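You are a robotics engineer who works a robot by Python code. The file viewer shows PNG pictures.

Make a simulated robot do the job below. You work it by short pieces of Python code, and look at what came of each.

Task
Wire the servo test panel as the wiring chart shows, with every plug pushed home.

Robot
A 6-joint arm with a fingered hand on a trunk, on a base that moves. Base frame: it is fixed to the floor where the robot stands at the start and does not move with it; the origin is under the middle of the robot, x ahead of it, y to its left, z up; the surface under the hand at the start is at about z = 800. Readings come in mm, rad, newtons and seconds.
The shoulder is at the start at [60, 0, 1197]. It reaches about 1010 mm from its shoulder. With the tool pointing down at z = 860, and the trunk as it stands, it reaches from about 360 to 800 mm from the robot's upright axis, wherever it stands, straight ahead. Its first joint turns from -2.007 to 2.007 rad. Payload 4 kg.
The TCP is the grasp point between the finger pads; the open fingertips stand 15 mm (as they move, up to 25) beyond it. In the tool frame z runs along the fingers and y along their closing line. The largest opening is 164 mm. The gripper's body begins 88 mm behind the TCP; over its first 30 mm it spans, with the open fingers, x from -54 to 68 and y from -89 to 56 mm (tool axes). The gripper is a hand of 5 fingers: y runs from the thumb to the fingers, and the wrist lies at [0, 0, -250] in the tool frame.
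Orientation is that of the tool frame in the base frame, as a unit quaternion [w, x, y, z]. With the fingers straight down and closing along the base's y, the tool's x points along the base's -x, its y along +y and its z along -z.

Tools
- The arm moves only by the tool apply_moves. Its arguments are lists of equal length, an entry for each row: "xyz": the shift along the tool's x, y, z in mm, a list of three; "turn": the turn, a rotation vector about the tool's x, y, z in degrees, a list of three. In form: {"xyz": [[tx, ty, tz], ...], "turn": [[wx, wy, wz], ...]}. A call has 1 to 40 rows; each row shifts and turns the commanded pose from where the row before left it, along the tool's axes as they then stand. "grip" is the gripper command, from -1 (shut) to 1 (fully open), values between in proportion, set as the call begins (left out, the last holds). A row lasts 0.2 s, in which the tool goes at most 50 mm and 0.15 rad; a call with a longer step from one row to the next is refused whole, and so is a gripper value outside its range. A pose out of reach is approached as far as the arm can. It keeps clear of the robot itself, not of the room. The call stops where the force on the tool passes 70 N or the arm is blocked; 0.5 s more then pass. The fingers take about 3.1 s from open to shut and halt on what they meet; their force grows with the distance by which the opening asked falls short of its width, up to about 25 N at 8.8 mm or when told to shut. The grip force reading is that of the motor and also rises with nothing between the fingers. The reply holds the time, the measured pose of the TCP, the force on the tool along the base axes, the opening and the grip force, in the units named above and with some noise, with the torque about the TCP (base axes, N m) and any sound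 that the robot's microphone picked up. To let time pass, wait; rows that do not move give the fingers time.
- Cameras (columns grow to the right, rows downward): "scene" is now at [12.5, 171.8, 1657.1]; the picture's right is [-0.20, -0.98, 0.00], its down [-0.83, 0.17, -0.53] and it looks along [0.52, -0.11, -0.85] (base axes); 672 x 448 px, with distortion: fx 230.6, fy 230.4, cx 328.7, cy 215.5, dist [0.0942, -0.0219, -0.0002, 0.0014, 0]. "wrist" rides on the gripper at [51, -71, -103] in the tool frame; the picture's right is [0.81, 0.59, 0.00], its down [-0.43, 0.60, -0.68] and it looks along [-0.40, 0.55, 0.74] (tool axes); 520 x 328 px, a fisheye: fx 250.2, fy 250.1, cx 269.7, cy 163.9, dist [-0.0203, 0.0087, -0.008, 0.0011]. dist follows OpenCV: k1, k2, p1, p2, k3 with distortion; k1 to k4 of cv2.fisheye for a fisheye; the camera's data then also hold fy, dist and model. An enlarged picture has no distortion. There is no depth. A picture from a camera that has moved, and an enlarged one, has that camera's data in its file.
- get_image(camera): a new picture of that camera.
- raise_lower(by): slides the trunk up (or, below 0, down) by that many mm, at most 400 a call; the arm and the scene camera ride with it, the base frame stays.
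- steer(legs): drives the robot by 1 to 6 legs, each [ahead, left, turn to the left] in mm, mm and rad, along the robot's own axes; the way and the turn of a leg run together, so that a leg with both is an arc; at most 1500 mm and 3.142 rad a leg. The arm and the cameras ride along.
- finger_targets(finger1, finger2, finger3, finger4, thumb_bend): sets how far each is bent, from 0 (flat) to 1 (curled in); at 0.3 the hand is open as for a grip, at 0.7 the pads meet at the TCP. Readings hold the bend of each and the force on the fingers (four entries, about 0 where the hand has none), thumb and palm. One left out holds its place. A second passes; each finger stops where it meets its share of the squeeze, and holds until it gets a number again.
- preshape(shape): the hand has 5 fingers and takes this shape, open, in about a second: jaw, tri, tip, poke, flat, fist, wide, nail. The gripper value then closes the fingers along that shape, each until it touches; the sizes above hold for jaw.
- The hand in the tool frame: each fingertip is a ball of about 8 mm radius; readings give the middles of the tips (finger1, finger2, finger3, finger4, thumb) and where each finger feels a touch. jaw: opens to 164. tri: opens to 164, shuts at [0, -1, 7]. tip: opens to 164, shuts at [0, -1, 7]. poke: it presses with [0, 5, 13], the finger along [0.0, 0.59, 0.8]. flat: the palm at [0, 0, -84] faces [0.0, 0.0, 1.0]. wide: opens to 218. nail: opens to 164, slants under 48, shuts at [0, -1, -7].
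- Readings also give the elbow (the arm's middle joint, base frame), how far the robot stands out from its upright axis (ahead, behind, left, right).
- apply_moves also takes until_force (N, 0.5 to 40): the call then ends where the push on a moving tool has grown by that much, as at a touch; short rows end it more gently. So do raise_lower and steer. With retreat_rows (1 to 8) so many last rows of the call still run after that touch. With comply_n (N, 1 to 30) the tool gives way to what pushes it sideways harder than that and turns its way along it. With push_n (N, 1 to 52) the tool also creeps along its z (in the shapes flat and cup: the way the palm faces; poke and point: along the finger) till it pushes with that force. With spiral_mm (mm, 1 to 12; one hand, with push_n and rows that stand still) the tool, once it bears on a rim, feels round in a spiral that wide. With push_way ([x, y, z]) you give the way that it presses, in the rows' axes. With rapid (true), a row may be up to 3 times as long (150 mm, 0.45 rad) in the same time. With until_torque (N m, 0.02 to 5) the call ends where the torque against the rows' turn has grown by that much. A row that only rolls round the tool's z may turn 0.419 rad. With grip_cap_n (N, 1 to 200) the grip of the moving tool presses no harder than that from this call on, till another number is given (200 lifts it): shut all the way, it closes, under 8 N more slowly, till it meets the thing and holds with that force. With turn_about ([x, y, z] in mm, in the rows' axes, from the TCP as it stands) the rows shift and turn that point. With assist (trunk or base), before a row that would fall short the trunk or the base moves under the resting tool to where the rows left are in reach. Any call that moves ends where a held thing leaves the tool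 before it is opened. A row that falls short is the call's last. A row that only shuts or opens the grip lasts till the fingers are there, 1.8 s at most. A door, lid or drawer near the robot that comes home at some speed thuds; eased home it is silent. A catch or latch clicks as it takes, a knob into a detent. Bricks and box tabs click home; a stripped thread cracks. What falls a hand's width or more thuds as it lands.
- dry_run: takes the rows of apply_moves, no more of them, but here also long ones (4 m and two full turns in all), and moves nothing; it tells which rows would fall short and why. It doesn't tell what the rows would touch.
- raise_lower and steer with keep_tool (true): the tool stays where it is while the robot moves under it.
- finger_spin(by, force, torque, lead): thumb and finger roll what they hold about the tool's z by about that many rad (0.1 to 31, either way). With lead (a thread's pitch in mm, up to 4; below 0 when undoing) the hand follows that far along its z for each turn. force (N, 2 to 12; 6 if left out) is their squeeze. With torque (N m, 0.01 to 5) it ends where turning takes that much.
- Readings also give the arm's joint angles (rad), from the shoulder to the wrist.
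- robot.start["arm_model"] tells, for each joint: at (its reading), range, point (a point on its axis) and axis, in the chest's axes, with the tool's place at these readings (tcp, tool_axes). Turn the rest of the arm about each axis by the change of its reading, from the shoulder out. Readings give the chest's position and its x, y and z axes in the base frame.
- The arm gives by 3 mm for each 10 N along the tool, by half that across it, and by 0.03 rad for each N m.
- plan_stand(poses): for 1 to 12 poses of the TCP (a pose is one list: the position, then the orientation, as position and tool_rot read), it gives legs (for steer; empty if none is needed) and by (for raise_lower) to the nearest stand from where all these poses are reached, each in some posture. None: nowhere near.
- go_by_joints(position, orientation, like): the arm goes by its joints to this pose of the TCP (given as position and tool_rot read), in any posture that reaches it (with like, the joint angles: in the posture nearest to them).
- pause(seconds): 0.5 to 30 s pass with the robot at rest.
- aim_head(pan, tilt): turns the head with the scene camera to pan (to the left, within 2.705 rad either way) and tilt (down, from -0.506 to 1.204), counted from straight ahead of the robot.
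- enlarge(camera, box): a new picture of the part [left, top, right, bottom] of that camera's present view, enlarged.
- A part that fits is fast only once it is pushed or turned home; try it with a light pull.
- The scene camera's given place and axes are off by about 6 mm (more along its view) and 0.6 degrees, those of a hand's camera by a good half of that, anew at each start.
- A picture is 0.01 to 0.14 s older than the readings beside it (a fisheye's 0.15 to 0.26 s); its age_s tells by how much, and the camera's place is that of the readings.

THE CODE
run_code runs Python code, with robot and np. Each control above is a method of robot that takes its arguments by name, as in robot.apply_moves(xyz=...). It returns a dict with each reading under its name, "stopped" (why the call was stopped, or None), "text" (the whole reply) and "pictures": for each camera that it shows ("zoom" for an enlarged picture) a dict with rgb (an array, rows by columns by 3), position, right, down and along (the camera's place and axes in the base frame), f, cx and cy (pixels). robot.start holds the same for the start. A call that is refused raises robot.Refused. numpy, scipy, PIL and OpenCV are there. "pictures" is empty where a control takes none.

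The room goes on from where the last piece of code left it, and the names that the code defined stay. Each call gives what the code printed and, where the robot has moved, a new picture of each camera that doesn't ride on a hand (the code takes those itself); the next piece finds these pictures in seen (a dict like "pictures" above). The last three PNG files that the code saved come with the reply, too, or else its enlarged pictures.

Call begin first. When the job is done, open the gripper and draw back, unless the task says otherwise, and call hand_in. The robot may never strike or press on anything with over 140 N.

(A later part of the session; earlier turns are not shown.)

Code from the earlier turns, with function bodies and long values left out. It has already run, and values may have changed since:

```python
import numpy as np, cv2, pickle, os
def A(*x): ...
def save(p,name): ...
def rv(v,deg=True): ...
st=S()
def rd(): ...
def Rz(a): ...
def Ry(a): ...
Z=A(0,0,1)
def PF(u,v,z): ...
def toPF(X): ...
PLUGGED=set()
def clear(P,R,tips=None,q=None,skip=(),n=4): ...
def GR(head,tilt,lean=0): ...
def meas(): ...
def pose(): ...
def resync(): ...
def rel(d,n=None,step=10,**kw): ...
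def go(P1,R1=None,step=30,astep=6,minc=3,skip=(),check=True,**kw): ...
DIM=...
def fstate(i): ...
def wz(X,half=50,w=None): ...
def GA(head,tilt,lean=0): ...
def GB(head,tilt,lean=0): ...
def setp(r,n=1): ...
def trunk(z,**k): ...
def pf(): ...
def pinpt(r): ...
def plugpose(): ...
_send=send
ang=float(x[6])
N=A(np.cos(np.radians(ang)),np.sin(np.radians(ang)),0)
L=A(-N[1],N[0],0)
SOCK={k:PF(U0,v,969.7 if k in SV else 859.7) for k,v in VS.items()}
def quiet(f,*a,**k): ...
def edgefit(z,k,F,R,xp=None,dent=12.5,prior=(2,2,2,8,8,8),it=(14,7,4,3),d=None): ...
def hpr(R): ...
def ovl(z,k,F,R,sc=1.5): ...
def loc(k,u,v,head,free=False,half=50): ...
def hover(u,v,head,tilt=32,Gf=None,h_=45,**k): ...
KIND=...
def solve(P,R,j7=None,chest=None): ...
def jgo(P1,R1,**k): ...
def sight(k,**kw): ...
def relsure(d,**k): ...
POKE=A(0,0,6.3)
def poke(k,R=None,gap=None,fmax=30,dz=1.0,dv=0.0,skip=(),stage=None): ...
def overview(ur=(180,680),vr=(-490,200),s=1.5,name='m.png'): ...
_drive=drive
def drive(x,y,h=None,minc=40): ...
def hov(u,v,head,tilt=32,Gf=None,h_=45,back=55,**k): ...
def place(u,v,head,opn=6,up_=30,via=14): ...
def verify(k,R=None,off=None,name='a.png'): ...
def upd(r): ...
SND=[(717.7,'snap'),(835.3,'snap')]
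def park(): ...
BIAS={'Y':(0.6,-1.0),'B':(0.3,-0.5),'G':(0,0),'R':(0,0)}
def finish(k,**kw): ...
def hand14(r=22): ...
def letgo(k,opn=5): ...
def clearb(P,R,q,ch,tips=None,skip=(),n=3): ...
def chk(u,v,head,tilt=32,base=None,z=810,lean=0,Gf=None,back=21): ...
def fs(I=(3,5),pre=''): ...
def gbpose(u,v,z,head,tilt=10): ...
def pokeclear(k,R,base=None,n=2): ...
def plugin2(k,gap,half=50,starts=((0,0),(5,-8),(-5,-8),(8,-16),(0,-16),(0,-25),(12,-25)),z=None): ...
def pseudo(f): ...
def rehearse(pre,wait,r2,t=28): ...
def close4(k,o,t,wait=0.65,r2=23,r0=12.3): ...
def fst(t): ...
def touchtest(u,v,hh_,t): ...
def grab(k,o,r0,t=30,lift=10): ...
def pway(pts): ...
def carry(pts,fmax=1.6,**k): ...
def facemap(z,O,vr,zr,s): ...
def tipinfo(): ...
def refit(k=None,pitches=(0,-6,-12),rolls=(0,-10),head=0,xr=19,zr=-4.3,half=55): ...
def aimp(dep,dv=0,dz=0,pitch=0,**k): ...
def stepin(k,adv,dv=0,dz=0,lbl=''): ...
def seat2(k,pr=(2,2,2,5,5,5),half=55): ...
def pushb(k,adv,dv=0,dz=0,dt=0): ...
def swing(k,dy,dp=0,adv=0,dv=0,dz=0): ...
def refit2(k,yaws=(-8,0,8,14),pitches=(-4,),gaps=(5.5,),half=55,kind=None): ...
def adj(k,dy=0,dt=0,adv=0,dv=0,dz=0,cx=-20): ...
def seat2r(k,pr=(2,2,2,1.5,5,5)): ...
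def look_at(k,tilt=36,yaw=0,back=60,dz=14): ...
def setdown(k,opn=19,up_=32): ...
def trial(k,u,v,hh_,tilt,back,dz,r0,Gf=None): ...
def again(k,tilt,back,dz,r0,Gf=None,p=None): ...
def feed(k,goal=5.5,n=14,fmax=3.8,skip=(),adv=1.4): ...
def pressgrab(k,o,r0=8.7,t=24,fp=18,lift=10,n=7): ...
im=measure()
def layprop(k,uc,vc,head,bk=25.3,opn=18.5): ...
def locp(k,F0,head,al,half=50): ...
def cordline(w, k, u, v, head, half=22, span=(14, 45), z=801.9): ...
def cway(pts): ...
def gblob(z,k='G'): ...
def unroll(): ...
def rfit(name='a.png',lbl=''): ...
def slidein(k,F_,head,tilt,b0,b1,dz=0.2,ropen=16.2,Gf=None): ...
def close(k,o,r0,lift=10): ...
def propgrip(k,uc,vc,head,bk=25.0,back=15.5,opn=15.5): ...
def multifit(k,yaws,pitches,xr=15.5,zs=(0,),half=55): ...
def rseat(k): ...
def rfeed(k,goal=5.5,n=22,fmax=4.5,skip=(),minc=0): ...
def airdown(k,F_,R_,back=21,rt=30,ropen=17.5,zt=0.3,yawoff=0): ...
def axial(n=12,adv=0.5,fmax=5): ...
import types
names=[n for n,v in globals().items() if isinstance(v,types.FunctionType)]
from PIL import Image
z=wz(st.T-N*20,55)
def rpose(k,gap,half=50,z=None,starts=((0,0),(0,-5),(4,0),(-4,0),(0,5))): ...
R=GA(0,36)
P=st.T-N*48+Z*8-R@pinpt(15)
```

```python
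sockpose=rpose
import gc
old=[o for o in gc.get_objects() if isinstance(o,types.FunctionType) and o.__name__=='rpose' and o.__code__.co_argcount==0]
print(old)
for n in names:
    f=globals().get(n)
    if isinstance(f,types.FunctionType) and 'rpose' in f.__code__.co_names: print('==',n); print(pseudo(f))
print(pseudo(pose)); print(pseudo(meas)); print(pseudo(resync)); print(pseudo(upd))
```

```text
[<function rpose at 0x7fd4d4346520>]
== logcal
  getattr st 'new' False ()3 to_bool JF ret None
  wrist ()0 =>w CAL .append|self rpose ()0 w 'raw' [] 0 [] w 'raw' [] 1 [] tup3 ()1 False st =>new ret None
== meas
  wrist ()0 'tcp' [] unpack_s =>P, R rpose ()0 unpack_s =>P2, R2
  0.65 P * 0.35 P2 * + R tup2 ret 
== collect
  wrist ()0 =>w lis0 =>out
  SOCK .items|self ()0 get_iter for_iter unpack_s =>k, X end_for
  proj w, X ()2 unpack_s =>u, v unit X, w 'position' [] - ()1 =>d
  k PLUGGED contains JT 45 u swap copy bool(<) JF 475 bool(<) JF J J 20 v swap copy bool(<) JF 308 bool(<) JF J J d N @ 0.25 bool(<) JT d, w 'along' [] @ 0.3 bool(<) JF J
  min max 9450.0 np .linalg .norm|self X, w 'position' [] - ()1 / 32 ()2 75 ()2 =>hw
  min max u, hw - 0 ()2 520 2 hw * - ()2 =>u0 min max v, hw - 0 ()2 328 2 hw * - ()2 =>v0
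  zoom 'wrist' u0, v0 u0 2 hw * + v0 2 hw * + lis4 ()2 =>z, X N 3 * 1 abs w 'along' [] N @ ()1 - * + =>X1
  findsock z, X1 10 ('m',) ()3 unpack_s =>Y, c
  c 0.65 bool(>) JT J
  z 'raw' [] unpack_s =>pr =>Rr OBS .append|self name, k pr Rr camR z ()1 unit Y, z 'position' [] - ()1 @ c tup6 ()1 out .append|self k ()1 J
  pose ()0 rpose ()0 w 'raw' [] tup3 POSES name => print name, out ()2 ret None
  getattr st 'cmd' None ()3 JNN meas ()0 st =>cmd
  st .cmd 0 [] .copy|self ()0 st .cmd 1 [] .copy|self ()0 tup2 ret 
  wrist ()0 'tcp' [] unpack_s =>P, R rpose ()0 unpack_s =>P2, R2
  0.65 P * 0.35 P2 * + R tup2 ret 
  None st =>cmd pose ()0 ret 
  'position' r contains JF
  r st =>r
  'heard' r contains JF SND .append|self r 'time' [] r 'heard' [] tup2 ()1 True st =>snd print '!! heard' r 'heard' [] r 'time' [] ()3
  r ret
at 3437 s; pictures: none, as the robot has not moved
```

```python
rpose=old[0]; print(pseudo(rpose)); print(pseudo(_send))
ALLNAMES=set(globals().keys())
rd(); resync()
R=GA(0,36); P=st.T-N*48+Z*8-R@pinpt(15)
print(np.round(pose()[0]-P,1))
go(P,R,step=6,astep=4); rd(); resync(); sight('TP')
F_,Rp_,im=sockpose('TP',7.5); save(im,'a.png')
```

```text
A st .r 'position' [] ()1 q2R st .r 'tool_rot' [] ()1 tup2 ret 
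  pose ()0 unpack_s =>P, R
  upd robot .apply_moves () xyz, turn ('xyz', 'turn') con2 kw dict_mer ()1 ()1 =>r
  zip xyz, turn ()2 get_iter for_iter unpack_s =>d, w P, R A d ()1 @ + =>P, R rv w ()1 @ =>R J end_for
  r 'stopped' [] copy to_bool JT any kw tup1 <fn> set_func ('push_n', 'comply_n', 'spiral_mm', 'assist', 'turn_about') get_iter ()0 ()1 =>odd
  r 'stopped' [] to_bool JF print 'STOPPED:' r 'stopped' [] ()2
  odd to_bool JF None st =>cmd pose ()0
  meas ()0 unpack_s =>Pm, Rm Rot .from_matrix|self R .T Rm @ ()1 .as_rotvec|self ()0 =>w
  np .linalg .norm|self Pm, P - ()1 6 bool(>) JT np .linalg .norm|self w ()1 0.03 bool(>) JF print 'off by' Pm, P - np .degrees|self w ()1 ()3 filt to_bool JF Pm, Rm tup2 J P, R tup2 st =>cmd
  P, filt Pm, P - * + R rv 2 filt * w * False ()2 @ tup2 st =>cmd
  r ret  r ret  r ret 
[ 0.9 -0.2 -0.9]
sight [0.05 0.07 0.97] rms 0.03 BUS TOUCH TP GO
in socket [-6.2  0.3 -0.4] [-0.8 -4.2] 285 0.04
at 3439 s; pictures: scene, a.png
```

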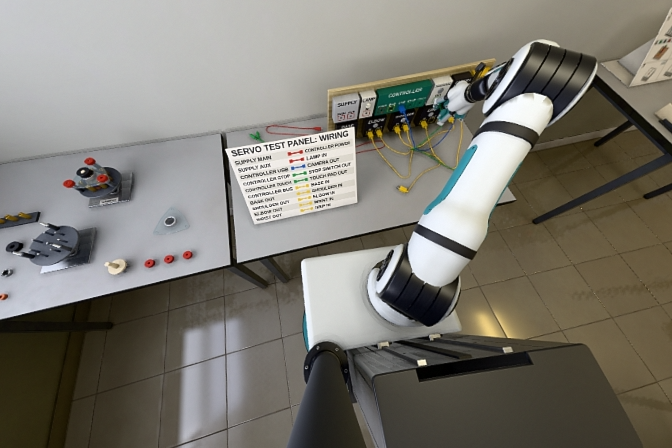

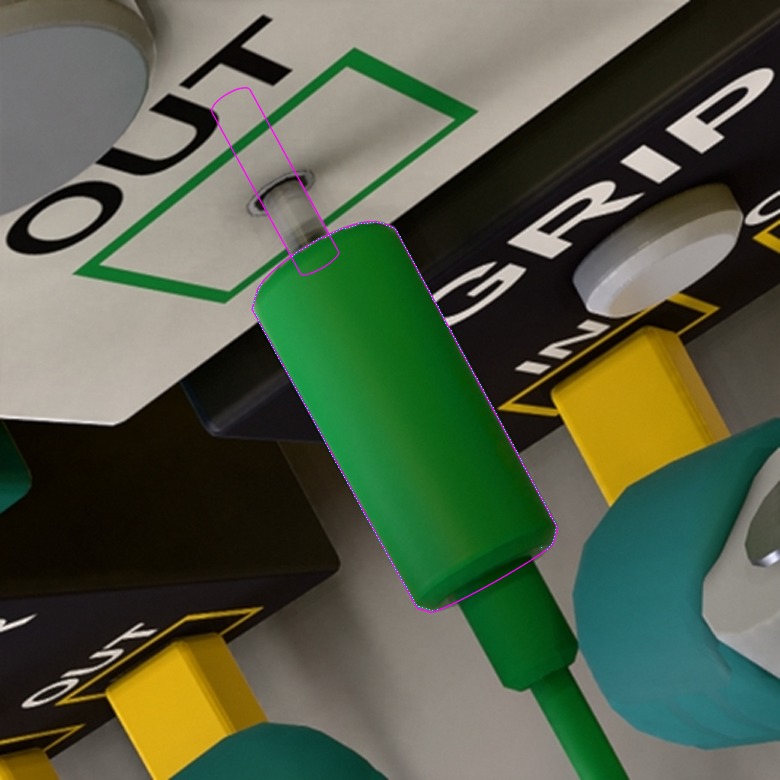

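```python
def rfork(k,F,Rp_,tilt=36,back=35.3,r0=9.0,ropen=16,roll=0,yaw=0,skip=(),dz=0):
    kind=KIND[k]; e=hpr(Rp_); G=F-Rp_[:,0]*back+Z*dz
    R=rv(N*roll)@GA(yaw,tilt); P=G-R@pinpt(11.4)
    if abs((fstate(1)[0]+fstate(4)[0])/2-ropen)>3: setp(ropen)
    P0=pose()[0]
    if np.linalg.norm(P0-P)>12: go(P-N*4+Z*max(0,min(12,(P0-P)[2])),R,step=6,astep=4,skip=skip,minc=0)
    go(P,R,step=3,minc=0,skip=skip); setp(r0); rd(); fs((1,4))
    P,R=pose(); st.k=kind; st.Rh=R.T@Rp_; st.Fh=R.T@(F-P)
    gap,t,e,f=rseat(k); print('gap %.1f'%gap,np.round(t,1),np.round(e[:2],1),np.round(st.rel,1),st.inf['n'],np.round(f,1),pf())
    save(ovl(st.z,st.k,*plugpose()),'a.png')
assert 'rfork' not in ALLNAMES
rfork('TP',F_,Rp_)
```

```text
f1[10.91  0.39  6.8 ] F=3.0 t=[4.0, -2.7, 6.2] f4[ 9.65 -0.08  6.5 ] F=3.0 t=[-2.7, -2.7, 5.7] ft [1.1, 0.3, -0.2]
gap 5.6 [8.4 0.2 0. ] [-2.1 -5.7] [36.2  2.  -1.6] 250 [ 0.6  0.1 -0.1] (3.0, 3.0)
at 3442 s; pictures: scene, a.png
```

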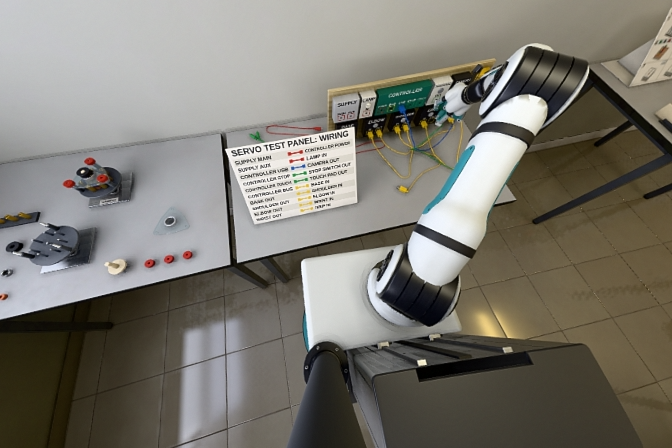

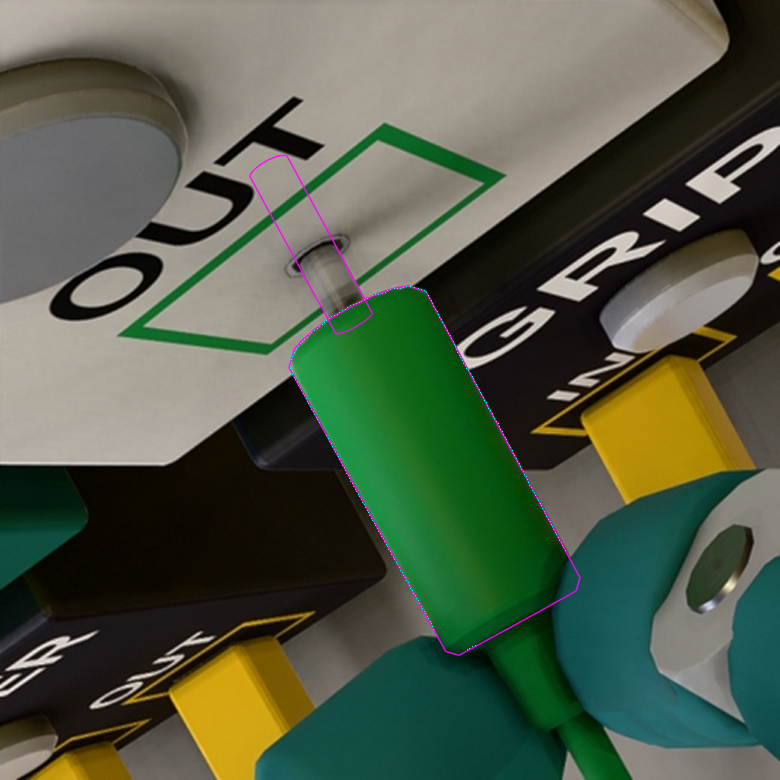

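```python
def rforkhome(k,fmax=17,n=22,skip=(),xmin=29.5):
    gap,t,e,f=rseat(k); st.snd=False; out='steps'; log=[]; z0=st.rel[2]; Lm=DIM[st.k]['Lm']
    for i in range(n):
        lev=st.rel[0]+Lm-0.5*max(t[0],0)
        corr=L*np.clip(np.radians(e[0])*lev*0.4+f[1]*0.12,-1,1)+Z*np.clip(-np.radians(e[1])*lev*0.4+f[2]*0.08,-1,1)
        adv=1.2 if f[0]>-7 else 0.9
        quiet(rel,N*adv+corr,n=2,filt=0); rd(); gap,t,e,f=rseat(k); c=clear(*meas(),skip=skip)[0]
        log.append('gap %.1f hp%s rel%s n%d F%s %s %s'%(gap,np.round(e[:2],1),np.round(st.rel,1),st.inf['n'],np.round(f,1),pf(),c if c[0]<3 else ''))
        if st.snd: out='snap'; break
        if st.inf['n']<45: out='blind'; break
        if st.rel[0]<xmin or abs(st.rel[2])>5.5: out='slip'; break
        if c[0]<1: out='near '+c[1]; break
        if f[0]<-fmax or abs(f[1])>5 or abs(f[2])>5: out='force'; break
        if max(abs(e[0]),abs(e[1]))>14: out='tilt'; break
    if out=='snap':
        for j in range(3):
            if f[0]<-8 and gap<0.6: break
            quiet(rel,N*0.8,n=2,filt=0); rd(); gap,t,e,f=rseat(k)
            log.append('+ gap %.1f hp%s F%s'%(gap,np.round(e[:2],1),np.round(f,1)))
    print('\n'.join(log)); print(out); save(ovl(st.z,st.k,*plugpose()),'a.png'); return out
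assert 'rforkhome' not in ALLNAMES
out=rforkhome('TP')
```

```text
gap 5.8 hp[ 0.2 -3.8] rel[35.8  1.5 -0.2] n243 F[-0.4 -0.1 -0.1] (2.9, 3.1) 
gap 6.0 hp[-0.9 -2.8] rel[35.   1.2 -0.4] n242 F[-1.6  0.3  0.1] (3.1, 3.2) 
gap 5.7 hp[ 0.2 -1.6] rel[35.4  0.8 -0.4] n235 F[-2.9  0.2  0.1] (3.2, 3.2) 
gap 5.0 hp[ 0.3 -0.8] rel[34.8  0.7 -0.3] n226 F[-3.  -0.2 -0.2] (3.1, 3.4) 
gap 5.1 hp[ 0.5 -1.9] rel[34.2  0.9 -0.8] n230 F[-3.9 -0.2 -0.3] (3.4, 3.5) 
gap 4.8 hp[-0.3 -1.2] rel[34.3  1.4 -0.7] n222 F[-4.4  0.2  0. ] (4.0, 3.7) 
gap 4.5 hp[ 0.3 -1.8] rel[33.5  1.3 -0.9] n214 F[-5.1 -0.2  0.1] (4.3, 4.2) 
gap 3.3 hp[-0.1 -2.8] rel[24.3  0.  -3.6] n197 F[-4.5 -0.3 -0.2] (2.6, 2.1) 
slip
at 3451 s; pictures: scene, a.png
```

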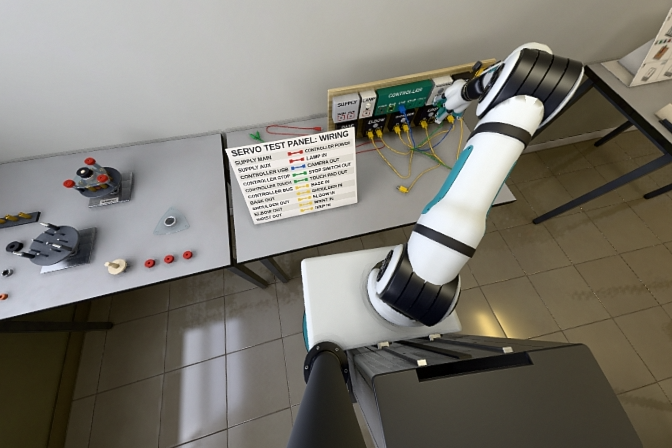

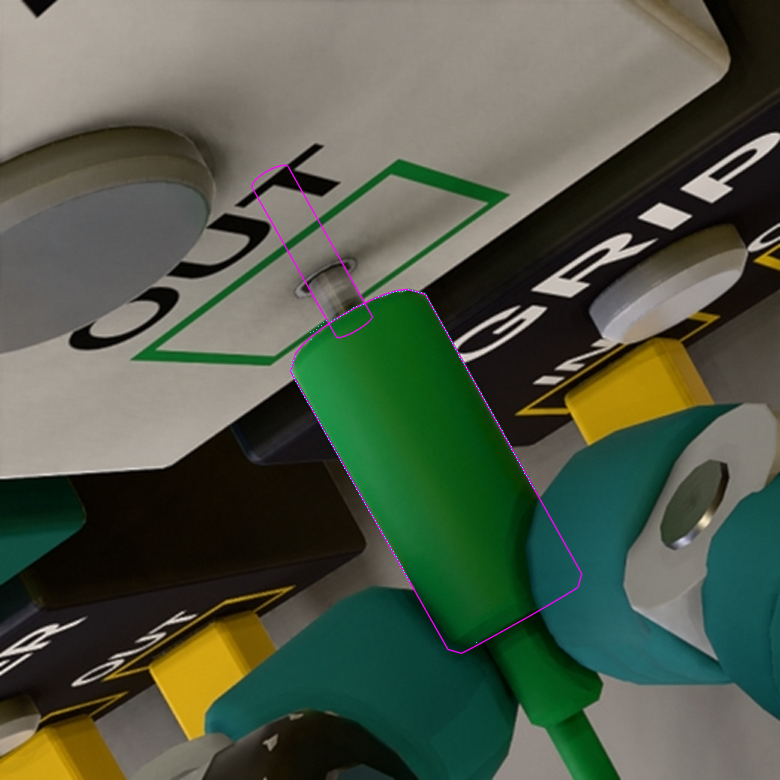

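```python
rd(); print(st.r['text'])
print(rseat('TP'), st.rel)
save(ovl(st.z,st.k,*plugpose()),'a.png')
```

```text
time: 3451.8
position: [611.5, -192.7, 975.4]
tool_rot: [-0.231, 0.704, -0.637, 0.21]
ft_force: [1.2, 0.7, 1.8]
mean force: [1.1, -0.38, 0.44]
wrist_torque: [-0.03, -0.03, 0.01]
width: 47.7
grip_force: 2.1
shape: fingers
bend: [0.66, 0.75, 0.75, 0.66, 1.0]
finger forces: [2.4, 0.1, 0.0, 2.6, 0.1, 0.0]
fingertips: [[10.2, -9.6, 8.2], [16.3, 22.4, -32.5], [-15.8, 22.3, -32.1], [-10.4, -11.0, 8.0], [-0.1, 27.9, -39.8]]
touch: [[5.3, -7.6, 11.3], -, -, [-5.7, -9.4, 10.7], -]
joint angles: [0.656, 0.939, 0.0, 1.234, 0.766, 0.609, 1.843]
elbow: [174.8, 4.8, 1376.3]
trunk travel left (down, up): [-728.0, 262.0]
robot x, y, heading: [-127.8, 190.3, 0.021]
stands out: [762.0, 336.0, 311.0, 468.0]
chest position: [-128.0, 187.3, 1200.1]
chest axes: [[0.9999, 0.0166, -0.0019], [-0.0166, 0.9999, 0.0007], [0.0019, -0.0007, 1.0]]
head pan, tilt: [-0.159, 1.129]
(np.float64(4.462188757416979), array([ 9.62,  0.6 , -0.87]), array([-0.53, -2.39, -0.  ]), array([ 1.06, -0.49,  0.44])) [20.57  0.64 -7.28]
at 3452 s; pictures: scene, a.png
```

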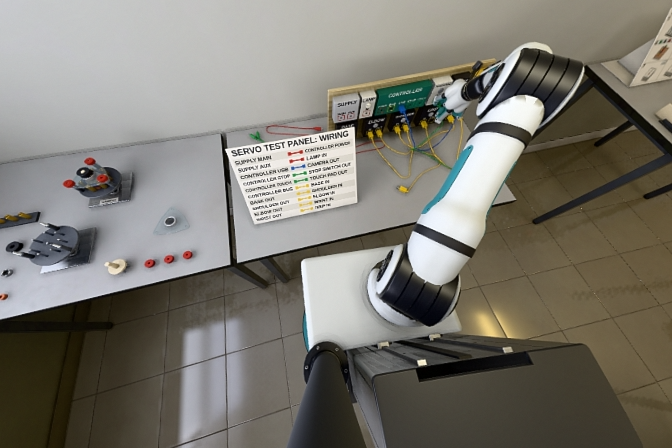

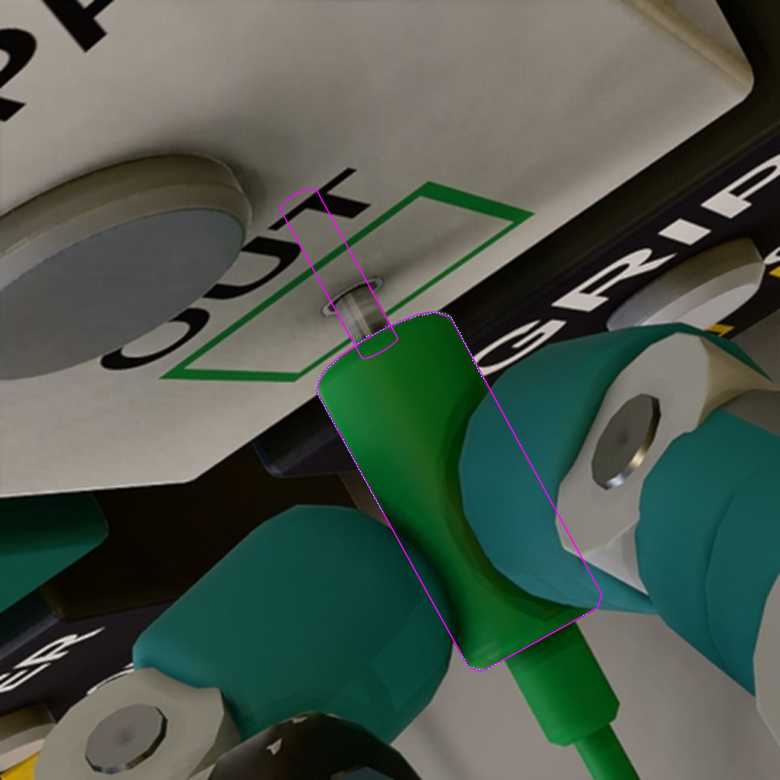

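```python
setp(17); relsure(-N*14+Z*10,step=4); rd(); resync()
for f in (finish,letgo,verify,pokeclear): print('==',f.__name__); print(pseudo(f))
F_,Rp_,im=sockpose('TP',4.5); save(im,'a.png')
print(POKE)
```

```text
== finish
  letgo k ()1 =>im poke k tup1 map0 kw dict_mer ()1 =>ok hand14 22 ()1 verify k ()1 ret 
== letgo
  toPF st .r 'mean force' [] ()1 =>f rel N max f 0 [] 0.55 * -4.5 ()2 * 2 0 ('n', 'filt') ()3 max fstate 1 ()1 0 [] RC st .k [] 1.5 - ()2 max fstate 4 ()1 0 [] RC st .k [] 1.5 - ()2 =>r4, r1
  any k tup1 <fn> set_func nbrs k ()1 get_iter ()0 ()1 to_bool JF 3.2 J opn 1.5 + =>o1 any k tup1 <fn> set_func nbrs k ()1 get_iter ()0 ()1 to_bool JF 3.2 J opn 1.5 + =>o4
  setf r1, o1 + r4, o4 + ('f1', 'f4') ()2 print 'open' pf ()0 ' ' ('end',) ()3
  relsure N neg DIM st .k [] 'L' [] st .rel 0 [] - 14 + * Z 5 * + 3 ('step',) ()2 rd ()0 resync ()0
  quiet sight k ()2 plugin k st .k DIM st .k [] 'Lm' [] st .gap - ()3 unpack_s =>F1, R1 =>im, F1 st .T - neg N @ st =>gap im ret 
== verify
  R JNN GA 0 32 ()2 J R =>R SOCK k [] N 75 * - Z 25 * + R pinpt 15 ()1 @ - off JNN 0 J off + =>P
  jgo P, R ()2 rd ()0 None st =>sk sight k ()1 plugin k KIND k [] DIM KIND k [] [] 'Lm' [] ()3 unpack_s =>F1, R1 =>im
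  name to_bool JF save im, name ()2
  F1 st .T - neg N @ ret 
== pokeclear
  base JNN A st .r 'chest position' [] ()1 J A base ()1 =>ch SOCK k [] N DIM KIND k [] [] 'L' [] 6 + * - Z 1 * + R POKE @ - =>P solve P, R ch ('chest',) ()3 unpack_s =>m, q
  round m 2 ()2 clearb P, R q, ch PT 'plug' k + tup1 n ()7 q JNN None tup3 ret  np .round|self q 2 ()2 tup3 ret 
in socket [-4.8  0.3 -2.1] [-2.  -5.2] 283 0.051
[0.  0.  6.3]
at 3455 s; pictures: scene, a.png
```

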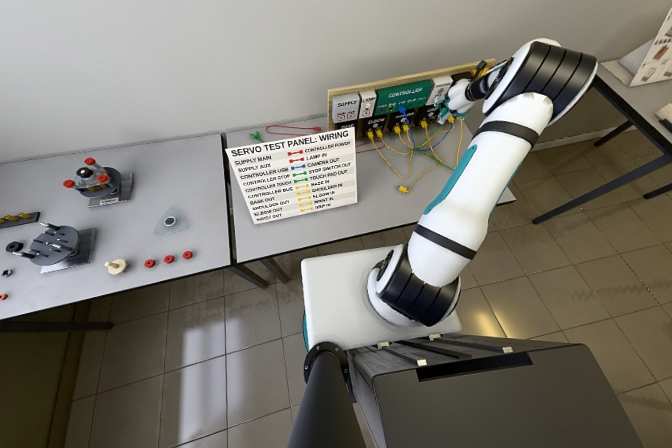

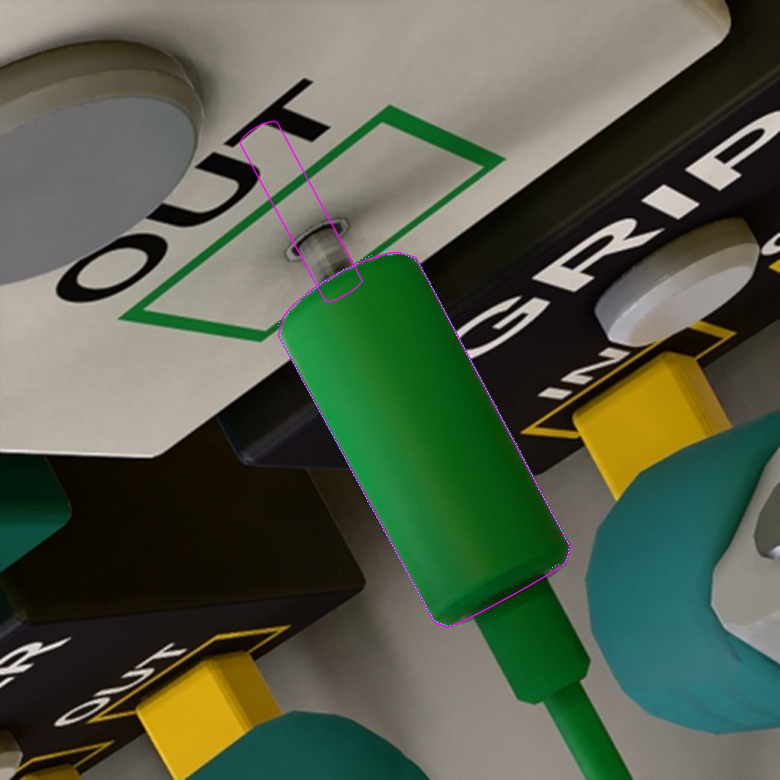

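```python
print(pokeclear('TP',GB(0,48)))
st.gap=4.8
ok=poke('TP',dz=-0.5,fmax=22)
hand14(22)
F_,R_,im=look_at('TP') if False else (None,None,None)
```

```text
(0.83, [(18.0, 'upper', 'f2l1'), (19.0, 'tp', 'f2l1')], array([ 0.7 ,  0.93,  0.  ,  1.36,  1.28,  0.58, -1.82]))
sight [-1.13 -0.16 -1.66] rms 0.01 GO
poke -53:2 -50:3 -50:4 -48:5 -45:7 -45:9 -44:8 end [-43.78   0.51  -0.93] [-8.09  0.31 -0.26] SNAP
at 3489 s; pictures: scene, 7768_zoom.png, 7769_zoom.png, 7770_zoom.png
```

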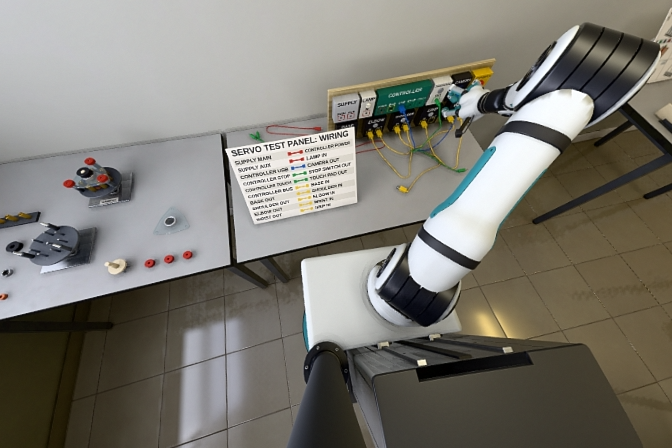

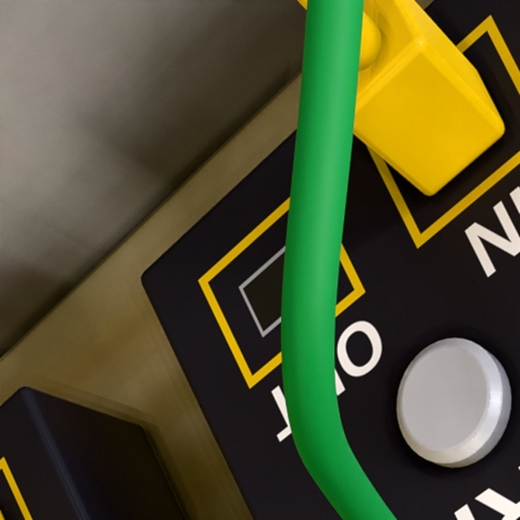

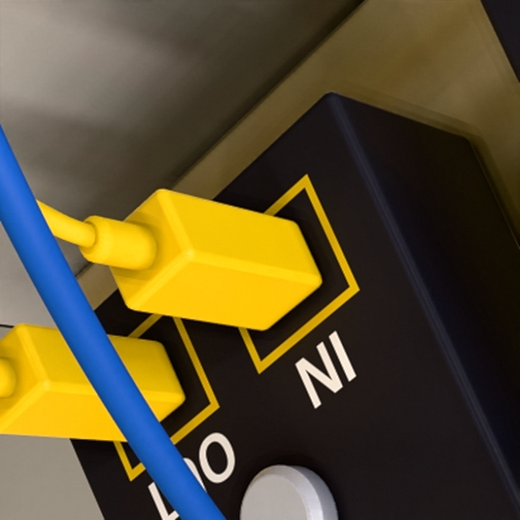

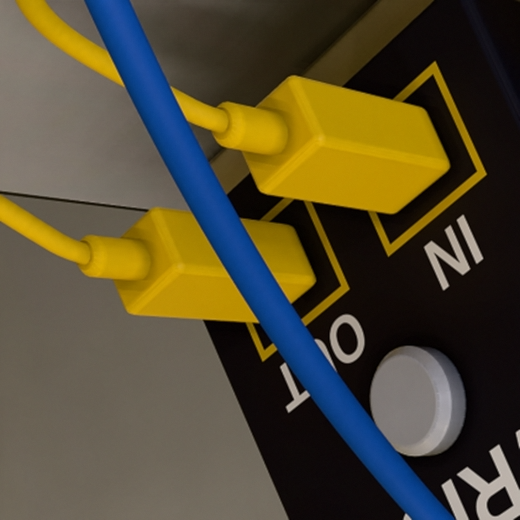

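```python
print(SND[-2:])
R=GA(0,36); P=SOCK['TP']-N*75+Z*25-R@pinpt(15)
jgo(P,R); rd(); resync(); st.sk=None; sight('TP')
F_,Rp_,im=sockpose('TP',0.0); save(im,'a.png')
park(); overview()
```

```text
[(3072.3, 'thud'), (3476.4, 'snap')]
sight [0.36 0.82 0.16] rms 0.04 POWER BUS TOUCH GO
in socket [ 0.8  0.7 -0.9] [-0.4 -1.2] 251 0.069
at 3498 s; pictures: scene, a.png, m.png
```

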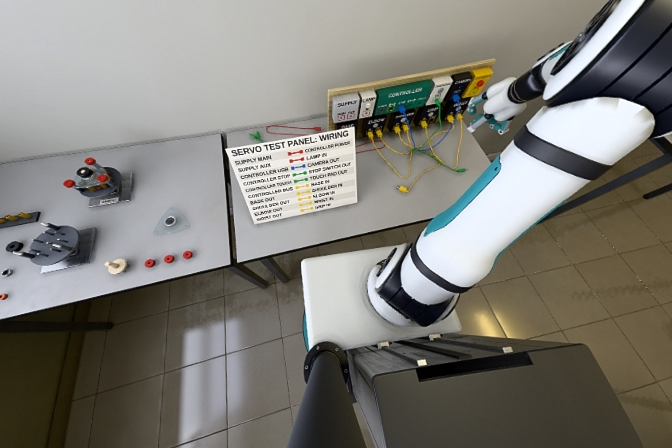

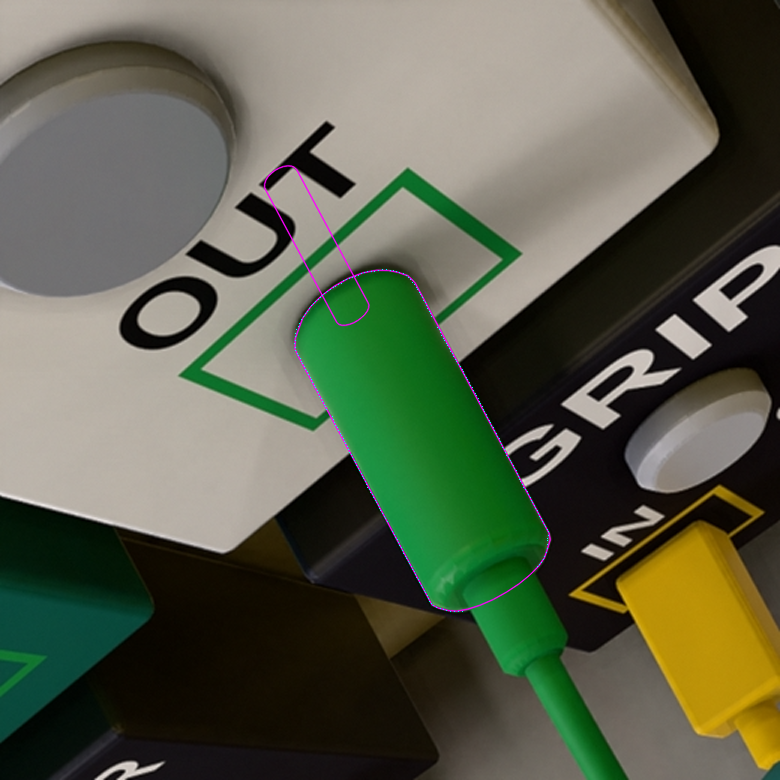

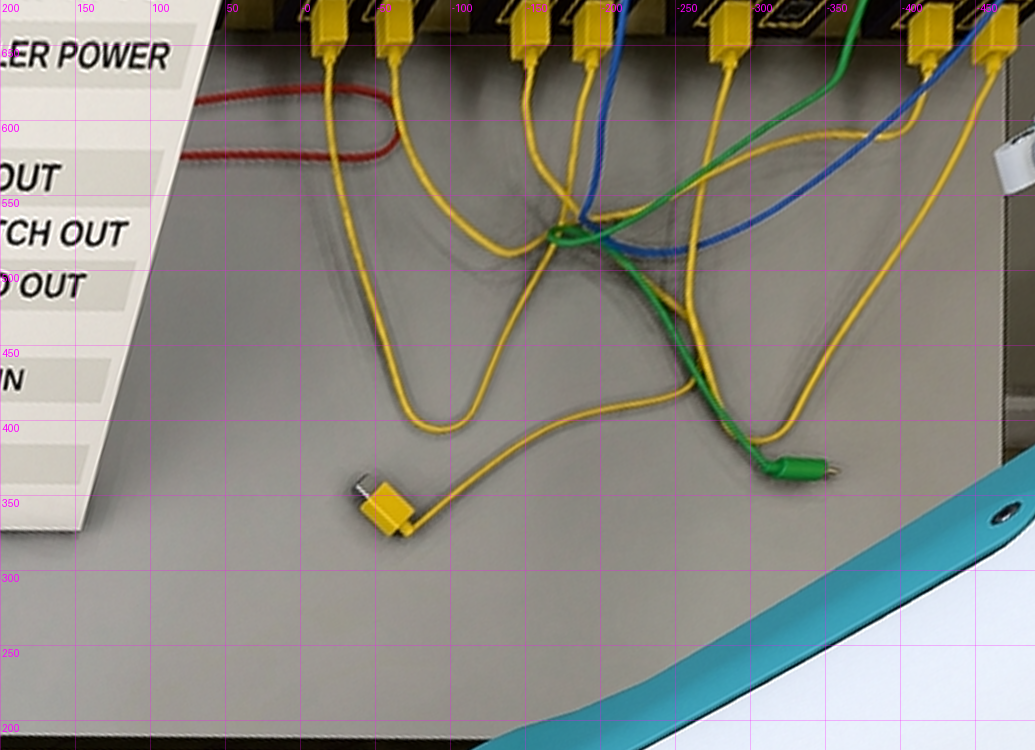

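```python
print(PLUGGED)
TIPS14=[[11.8,-4,6.5],[16.3,22.4,-32.5],[-15.8,22.3,-32.1],[-11.8,-4,6.5],[-0.1,27.9,-39.8]]
def rclear(k,tilt,roll=0,yaw=0,back=21,dep=7,extra=(),zrel=-3,base=None):
    added=[e for e in extra if e not in PLUGGED]; PLUGGED.update(added)
    try:
        Rr=rv(N*roll); F=SOCK[k]+N*(dep-DIM[KIND[k]]['Lm']); R=Rr@GA(yaw,tilt)
        G=F-N*back-Rr@Z*zrel; P=G-R@A(0,-4,6.5)
        ch=A(st.r['chest position']) if base is None else A(base)
        m,q=solve(P,R,chest=ch)
        return round(m,2),clearb(P,R,q,ch,TIPS14,n=3)
    finally: PLUGGED.difference_update(added)
for t in (25,32,40,48):
    print(t,'both',rclear('STOP',t,extra=('TOUCH',)))
for t in (25,32,40):
  for ro in (-20,20):
    print(t,ro,rclear('STOP',t,roll=ro))
```

```text
{'WO', 'USB', 'EO', 'CAM', 'EI', 'SO', 'GI', 'WI', 'SI', 'TP'}
25 both (0.72, [(-0.9, 'plugUSB', 'f4l1'), (1.0, 'plugTOUCH', 'f1l1'), (10.6, 'upper', 'f5l0')])
32 both (0.93, [(-0.9, 'plugUSB', 'f4l1'), (0.9, 'plugTOUCH', 'f1l1'), (16.7, 'upper', 'f5l0')])
40 both (0.99, [(-1.0, 'plugUSB', 'f4l1'), (0.9, 'plugTOUCH', 'f1l1'), (19.6, 'upper', 'f1l2')])
48 both (0.91, [(-0.9, 'plugUSB', 'f4l1'), (0.9, 'plugTOUCH', 'f1l1'), (19.6, 'upper', 'f1l2')])
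25 -20 (0.11, [(-8.0, 'plugUSB', 'f4l1'), (10.6, 'upper', 'f5l0'), (38.3, 'lower', 'f4l2')])
25 20 (0.44, [(8.6, 'plugUSB', 'f4l2'), (10.6, 'upper', 'f5l0'), (32.8, 'board', 'cam')])
32 -20 (0.34, [(-8.0, 'plugUSB', 'f4l1'), (16.7, 'upper', 'f5l0'), (38.3, 'lower', 'f4l2')])
32 20 (0.55, [(8.6, 'plugUSB', 'f4l2'), (16.7, 'upper', 'f5l0'), (38.3, 'lower', 'f1l2')])
40 -20 (0.69, [(-7.0, 'plugUSB', 'f4l1'), (19.6, 'upper', 'f1l2'), (38.3, 'lower', 'f4l2')])
40 20 (0.64, [(8.5, 'plugUSB', 'f4l2'), (19.6, 'upper', 'f1l2'), (38.3, 'lower', 'f1l2')])
at 3498 s; pictures: none, as the robot has not moved
```

```python
for f in (drive,_drive,trunk,gbpose,park,GA,GB,GR,chk,hov,hover,place,locp,loc): print('==',f.__name__); print(pseudo(f))
print(st.r['position'],st.r['joint angles'])
```

```text
== drive
  st .r 'robot x, y, heading' [] unpack_s =>X =>Y =>H pose ()0 unpack_s =>P =>R min P R X Y x y tup6 <fn> set_func np .linspace|self 0 1 15 ()3 get_iter ()0 ()1 =>c
  c 0 [] minc bool(<) JF Exception 'drive not clear ' c format_s str2 ()1 raise_va
  _drive x y h ()3 ret 
== drive
  st .r 'robot x, y, heading' [] unpack_s =>X, Y =>H A x, X - y, Y - ()2 =>d np .cos|self H ()1 np .sin|self H ()1 =>s_, c
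  upd robot .steer|self float c, d 0 [] * s_, d 1 [] * + ()1 float s_ neg d 0 [] * c, d 1 [] * + ()1 0.0 lis3 lis1 ('legs',) ()1 ()1 =>r
  h JN r 'stopped' [] to_bool JT upd robot .steer|self 0 0 float np .radians|self h ()1 r 'robot x, y, heading' [] 2 [] - ()1 lis3 lis1 ('legs',) ()1 ()1 =>r
  print 'drive' r 'stopped' [] r 'robot x, y, heading' [] ()3 rd ()0 resync ()0 r ret 
== trunk
  upd robot .raise_lower () 'by' float z st .r 'chest position' [] 2 [] - ()1 map1 k dict_mer ()1 ()1 =>r rd ()0 resync ()0 print 'trunk' r 'stopped' [] r 'chest position' [] ()3 r ret 
== gbpose
  GB head, tilt ()2 =>R PF u, v z ()3 R pinpt 15 ()1 @ - R tup2 ret 
== park
  rel N neg 40 * Z 70 * + 20 ('step',) ()2 st .r 'robot x, y, heading' [] unpack_s =>X, Y =>H toPF X, Y 0 tup3 ()1 =>b
  jgo PF b 0 [] 500 + b 1 [] 440 - 1100 ()3 GA -20 30 ()2 ()2 ret None
== GA
  Rz ang head + ()1 Rx lean ()1 @ Ry tilt neg ()1 @ RD @ Rz -90 ()1 @ ret 
== GB
  Rz ang head + ()1 Rx lean ()1 @ Ry tilt neg ()1 @ RD @ Rz 90 ()1 @ ret 
== GR
  Rz ang head + ()1 Rx lean ()1 @ Ry tilt neg ()1 @ RD @ Rz -18 ()1 @ ret 
== chk
  base JNN A st .r 'chest position' [] ()1 J A base ()1 =>ch
  Gf copy to_bool JT GA head, tilt lean ()3 =>R PF u, v z ()3 hd head ()1 back * - R pinpt 15 ()1 @ - =>P solve P, R ch ('chest',) ()3 unpack_s =>m, q
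  round m 2 ()2 q, q JN clearb P, R q, ch ()4 tup3 ret  None tup3 ret 
== hov
  Gf copy to_bool JT GA head, tilt ()2 =>R PF u, v TZ 10 + h_ + ()3 hd head ()1 back * - R pinpt 15 ()1 @ - =>P pose ()0 unpack_s =>P0, R0
  np .linalg .norm|self P, P0 - ()1 120 bool(>) JF jgo P Z max 40 min 120 P0 2 [] P 2 [] - ()2 ()2 * + R tup2 map0 k dict_mer ()1
  jgo P, R tup2 map0 k dict_mer ()1 rd ()0 ret None
== hover
  Gf copy to_bool JT GA head, tilt ()2 =>R go PF u, v TZ 10 + h_ + ()3 hd head ()1 55 * - R pinpt 15 ()1 @ - R tup2 map0 k dict_mer ()1 ret 
== place
  st .k =>k Rz ang head + ()1 =>Rp_ PF u, v TZ DIM k [] 'H' [] 2 / + ()3 =>F
  DIM k [] 'round' [] to_bool JF
  plugpose ()0 1 [] =>Rc hpr Rc ()1 =>e, Rp_ Rx e 2 [] ()1 @ =>Rp_
  holdpose F, Rp_ st .Fh st .Rh ()4 unpack_s =>P1, R1
  go P1 Z via * + R1 ()2 quiet go P1 Z 0.3 * + R1 False 3 1.5 ('check', 'step', 'until_force') ()6
  setp RC k [] opn + ()1 relsure Z up_ * 15 ('step',) ()2 ret None
== locp
  Rz ang head + ()1 Ry al ()1 @ =>Rp wz F0, Rp None None sli2 0 tup2 [] 12 * - half ()2 =>z None =>best
  (0, 5, -5, 10, -10) get_iter for_iter =>dv end_for
  edgefit z, k F0 np .cross|self Z hd head ()1 ()2 dv * + Rp (5, 5, 1.0, 0.1, 4, 8) (24, 14, 7, 4, 3) ('prior', 'it') ()6 unpack_s =>F_, R_ =>inf
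  best JN inf 'n' [] best 2 [] 'n' [] bool(>) JF F_, R_ inf tup3 =>best
  inf 'n' [] 200 bool(>) JT J J
  best unpack_s =>F_, R_ =>inf print 'locp' np .round|self toPF F_ ()1 1 ()2 hpr R_ ()1 inf 'n' [] inf 'rms' [] ()5 save ovl z, k F_, R_ ()4 'b.png' ()2 F_, R_ tup2 ret 
== loc
  wz PF u, v TZ DIM k [] 'H' [] 2 / + ()3 hd head ()1 12 * - half ()2 =>z quiet locate k, u v, head False z lis1 ('zs',) ()7 unpack_s =>F, hd_ =>im
  edgefit z, k F Rz ang hd_ + ()1 free to_bool JF (5, 5, 5, 10, 10, 10) J (5, 5, 0.3, 0.5, 0.5, 10) ('prior',) ()5 unpack_s =>F, Rp_ =>inf hpr Rp_ ()1 =>e
  print 'loc' toPF F ()1 e, inf 'n' [] inf 'rms' [] ()5 F float e 0 [] ()1 ovl z, k F, Rp_ 1.0 ()5 tup3 ret 
[416.6, -198.3, 1102.8] [0.792, 0.342, 0.0, 1.836, 0.499, 0.559, 2.244]
at 3498 s; pictures: none, as the robot has not moved
```

```python
trunk(1455); drive(97,193)
print(chk(798,535,35,tilt=10,Gf=GB,back=16)); print(chk(802,504,0,tilt=10,Gf=GB,back=16)); print(chk(802,504,0,tilt=20,Gf=GB,back=16))
robot.aim_head(pan=0.3,tilt=1.1); rd()
overview(ur=(480,840),vr=(60,660),s=1.8)
```

```text
trunk None [-129.1, 187.6, 1453.4]
drive None [95.5, 189.0, 0.015]
(-9, None, None)
(-9, None, None)
(0.63, array([-0.64,  1.79,  0.  ,  0.66, -0.45,  0.43,  0.94]), [(-3.3, 'wall', 'f2l0'), (0.7, 'table', 'f1l2'), (117.9, 'chart', 'forearm')])
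at 3507 s; pictures: scene, m.png
```

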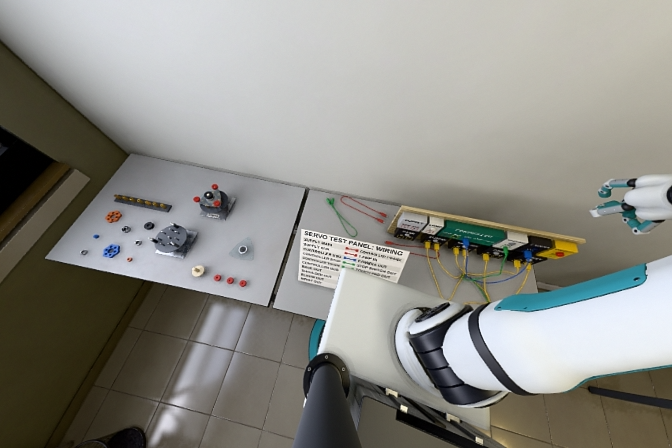

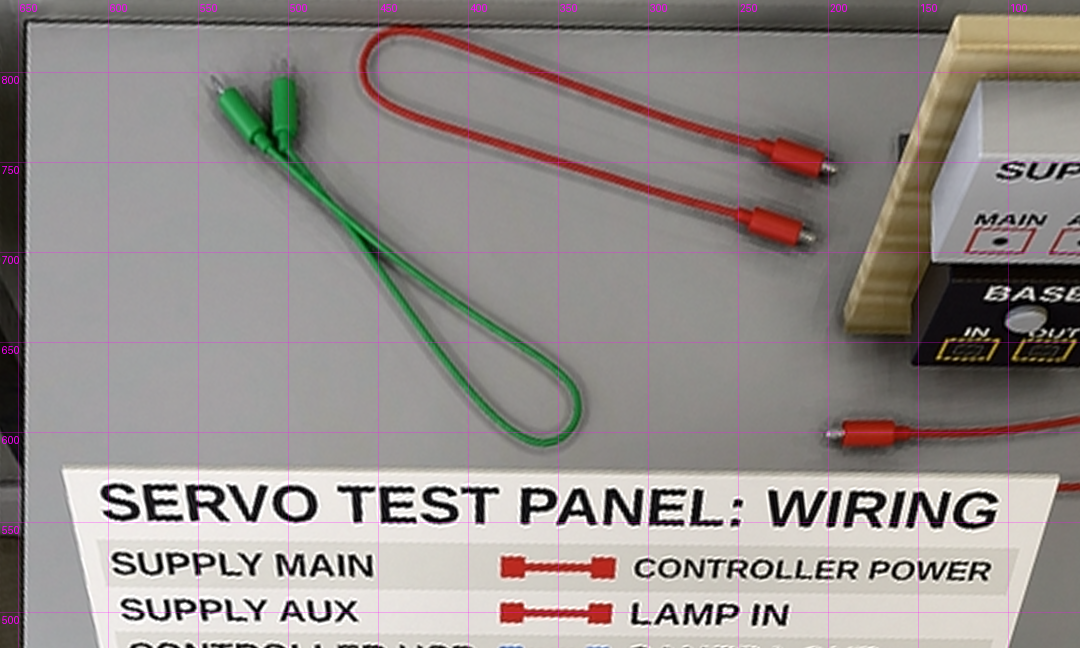

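```python
def tipsclosed(r=9): return [[r*0.95,-r*0.31,6.5],[16.3,22.4,-32.5],[-15.8,22.3,-32.1],[-r*0.95,-r*0.31,6.5],[-0.1,27.9,-39.8]]
def cchk(u,v,head,tilt,Gf=GA,base=None,r=12,z=811.5,n=3,lean=0):
    ch=A(st.r['chest position']) if base is None else A(base)
    R=Gf(head,tilt,lean); P=PF(u,v,z)-R@pinpt(9); m,q=solve(P,R,chest=ch)
    if q is None: return None
    return round(m,2),clearb(P,R,q,ch,tipsclosed(r),skip=('table',),n=n),np.round(q,1)
for base in ((-20,190,1400),(-128,190,1300)):
  print(base)
  for Gf_n,G_ in (('GA',GA),('GB',GB)):
    for head in (90,60,40,-60,-90,-120):
      for tilt in (0,20):
        r_=cchk(570,90,head,tilt,G_,base,n=2)
        if r_ and r_[1][0][0]>-5: print(Gf_n,head,tilt,r_)
```

```text
(-20, 190, 1400)
GA -90 0 (1.08, [(0.1, 'lower', 'f4l0'), (5.2, 'knob', 'palm')], array([ 0.1,  1.4,  0. ,  1.5, -0. ,  0.3, -1.7]))
GB 90 0 (1.08, [(0.1, 'lower', 'f4l0'), (5.2, 'knob', 'palm')], array([ 0.1,  1.4,  0. ,  1.5, -0. ,  0.3, -1.7]))
GB 90 20 (0.55, [(0.1, 'lower', 'f4l0'), (0.2, 'knob', 'f3l0')], array([ 0.3,  1.4,  0. ,  1.3,  0.6,  0.6, -2.5]))
GB -90 20 (0.61, [(0.1, 'lower', 'f1l0'), (0.7, 'knob', 'f1l0')], array([-0.1,  1.4,  0. ,  1.5, -0.9,  0.5,  2.4]))
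(-128, 190, 1300)
GA -90 0 (0.75, [(0.1, 'lower', 'f4l0'), (5.2, 'knob', 'palm')], array([ 0.1,  1.3,  0. ,  1.2, -0. ,  0.7, -1.7]))
GB 90 0 (0.75, [(0.1, 'lower', 'f4l0'), (5.2, 'knob', 'palm')], array([ 0.1,  1.3,  0. ,  1.2, -0. ,  0.7, -1.7]))
GB 90 20 (0.54, [(0.1, 'lower', 'f4l0'), (0.2, 'knob', 'f3l0')], array([ 0.2,  1.4,  0. ,  1.1,  0.4,  0.9, -2.2]))
GB -90 20 (0.72, [(0.1, 'lower', 'f1l0'), (0.7, 'knob', 'f1l0')], array([-0.1,  1.3,  0. ,  1.2, -0.6,  0.7,  2. ]))
at 3507 s; pictures: none, as the robot has not moved
```

```python
base=(-128,190,1300)
for Gf_n,G_ in (('GA',GA),('GB',GB)):
    for head in (-30,-15,0,15,30):
      for tilt in (15,):
        o=[cchk(u,v,head,tilt,G_,base,n=1,r=8.5) for u,v in ((588,72),(500,65),(400,55),(260,50))]
        print(Gf_n,head,tilt,[None if x is None else (x[0],x[1][0]) for x in o])
for ch in ((-128,190,1400),(-60,190,1455),(-60,300,1455)):
  for Gf_n,G_,head in (('GA',GA,-60),('GA',GA,-30),('GB',GB,120),('GB',GB,-60),('GB',GB,0)):
    o=[cchk(u,v,head,0,G_,ch,n=1,r=8.5) for u,v in ((615,365),(570,250),(555,150))]
    print(ch,Gf_n,head,[None if x is None else (x[0],x[1][0]) for x in o])
```

```text
GA -30 15 [(0.52, (-0.3, 'chart', 'wrist')), (0.85, (-6.7, 'chart', 'wrist')), (0.17, (-1.9, 'chart', 'f3l0')), (-0.22, (69.2, 'chart', 'f4l0'))]
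GA -15 15 [(0.01, (-2.8, 'upper', 'cam')), (0.03, (10.5, 'chart', 'wrist')), (-0.2, (12.5, 'chart', 'f3l0')), (-0.15, (73.9, 'chart', 'f4l0'))]
GA 0 15 [(0.26, (-12.8, 'upper', 'cam')), (0.84, (27.0, 'chart', 'wrist')), (0.34, (29.2, 'chart', 'f4l0')), (0.05, (81.6, 'chart', 'f4l0'))]
GA 15 15 [(0.72, (-12.8, 'upper', 'cam')), (0.87, (42.6, 'chart', 'wrist')), (0.58, (32.1, 'chart', 'f4l0')), (0.25, (87.8, 'chart', 'f4l1'))]
GA 30 15 [(0.99, (-12.9, 'upper', 'cam')), (0.91, (46.4, 'foot', 'f4l1')), (0.61, (35.7, 'chart', 'f4l0')), (0.29, (93.4, 'chart', 'f4l1'))]
GB -30 15 [(1.09, (-23.9, 'lower', 'f2l0')), (0.86, (-6.4, 'chart', 'wrist')), (0.09, (15.7, 'chart', 'palm')), (-0.22, (73.1, 'chart', 'f2l0'))]
GB -15 15 [(1.13, (-24.7, 'lower', 'f2l0')), (0.85, (4.1, 'chart', 'cam')), (-0.19, (22.0, 'chart', 'f1l0')), (-0.15, (61.8, 'chart', 'f2l0'))]
GB 0 15 [(1.12, (-21.3, 'lower', 'f3l0')), (0.86, (4.5, 'chart', 'cam')), (0.18, (28.9, 'chart', 'f1l0')), (0.06, (56.9, 'chart', 'f2l0'))]
GB 15 15 [(1.06, (-24.7, 'lower', 'f3l0')), (0.88, (30.2, 'chart', 'cam')), (0.43, (36.0, 'chart', 'f1l0')), (0.15, (59.9, 'chart', 'f2l0'))]
GB 30 15 [(0.98, (-23.9, 'lower', 'f3l0')), (0.92, (39.7, 'plugEI', 'f3l0')), (0.61, (30.3, 'chart', 'f2l0')), (0.16, (69.4, 'chart', 'f2l0'))]
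(-128, 190, 1400) GA -60 [(0.21, (22.6, 'chart', 'forearm')), (0.79, (22.5, 'chart', 'forearm')), (0.83, (15.5, 'chart', 'forearm'))]
(-128, 190, 1400) GA -30 [(0.29, (26.1, 'chart', 'forearm')), (0.47, (7.5, 'lower', 'cam')), (0.31, (14.7, 'chart', 'wrist'))]
(-128, 190, 1400) GB 120 [(0.21, (22.6, 'chart', 'forearm')), (0.79, (22.5, 'chart', 'forearm')), (0.83, (15.5, 'chart', 'forearm'))]
(-128, 190, 1400) GB -60 [(0.17, (21.6, 'chart', 'forearm')), (0.79, (24.0, 'chart', 'forearm')), (0.84, (-9.3, 'lower', 'f2l0'))]
(-128, 190, 1400) GB 0 [None, (0.78, (22.5, 'board', 'f3l0')), (0.83, (-2.8, 'lower', 'f3l0'))]
(-60, 190, 1455) GA -60 [(0.73, (51.6, 'foot', 'f2l1')), (0.99, (25.5, 'foot', 'f2l1')), (0.84, (15.7, 'chart', 'wrist'))]
(-60, 190, 1455) GA -30 [(0.67, (47.7, 'foot', 'f2l1')), (0.5, (7.5, 'lower', 'cam')), (0.31, (14.7, 'chart', 'wrist'))]
(-60, 190, 1455) GB 120 [(0.73, (51.6, 'foot', 'f2l1')), (0.99, (25.5, 'foot', 'f2l1')), (0.84, (15.7, 'chart', 'wrist'))]
(-60, 190, 1455) GB -60 [(0.72, (60.0, 'chart', 'forearm')), (0.99, (26.0, 'foot', 'f4l1')), (1.03, (-9.3, 'lower', 'f2l0'))]
(-60, 190, 1455) GB 0 [(0.7, (60.7, 'chart', 'forearm')), (0.98, (22.5, 'board', 'f3l0')), (1.03, (-2.8, 'lower', 'f3l0'))]
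(-60, 300, 1455) GA -60 [(0.88, (51.6, 'foot', 'f2l1')), (0.82, (25.5, 'foot', 'f2l1')), (0.64, (15.7, 'chart', 'wrist'))]
(-60, 300, 1455) GA -30 [(0.5, (47.7, 'foot', 'f2l1')), (0.3, (7.5, 'lower', 'cam')), (0.11, (14.7, 'chart', 'wrist'))]
(-60, 300, 1455) GB 120 [(0.88, (51.6, 'foot', 'f2l1')), (0.82, (25.5, 'foot', 'f2l1')), (0.64, (15.7, 'chart', 'wrist'))]
(-60, 300, 1455) GB -60 [(0.88, (61.1, 'foot', 'f4l0')), (1.02, (26.0, 'foot', 'f4l1')), (1.01, (-9.3, 'lower', 'f2l0'))]
(-60, 300, 1455) GB 0 [(0.87, (66.8, 'chart', 'forearm')), (1.02, (22.5, 'board', 'f3l0')), (1.01, (-2.8, 'lower', 'f3l0'))]
at 3507 s; pictures: none, as the robot has not moved
```

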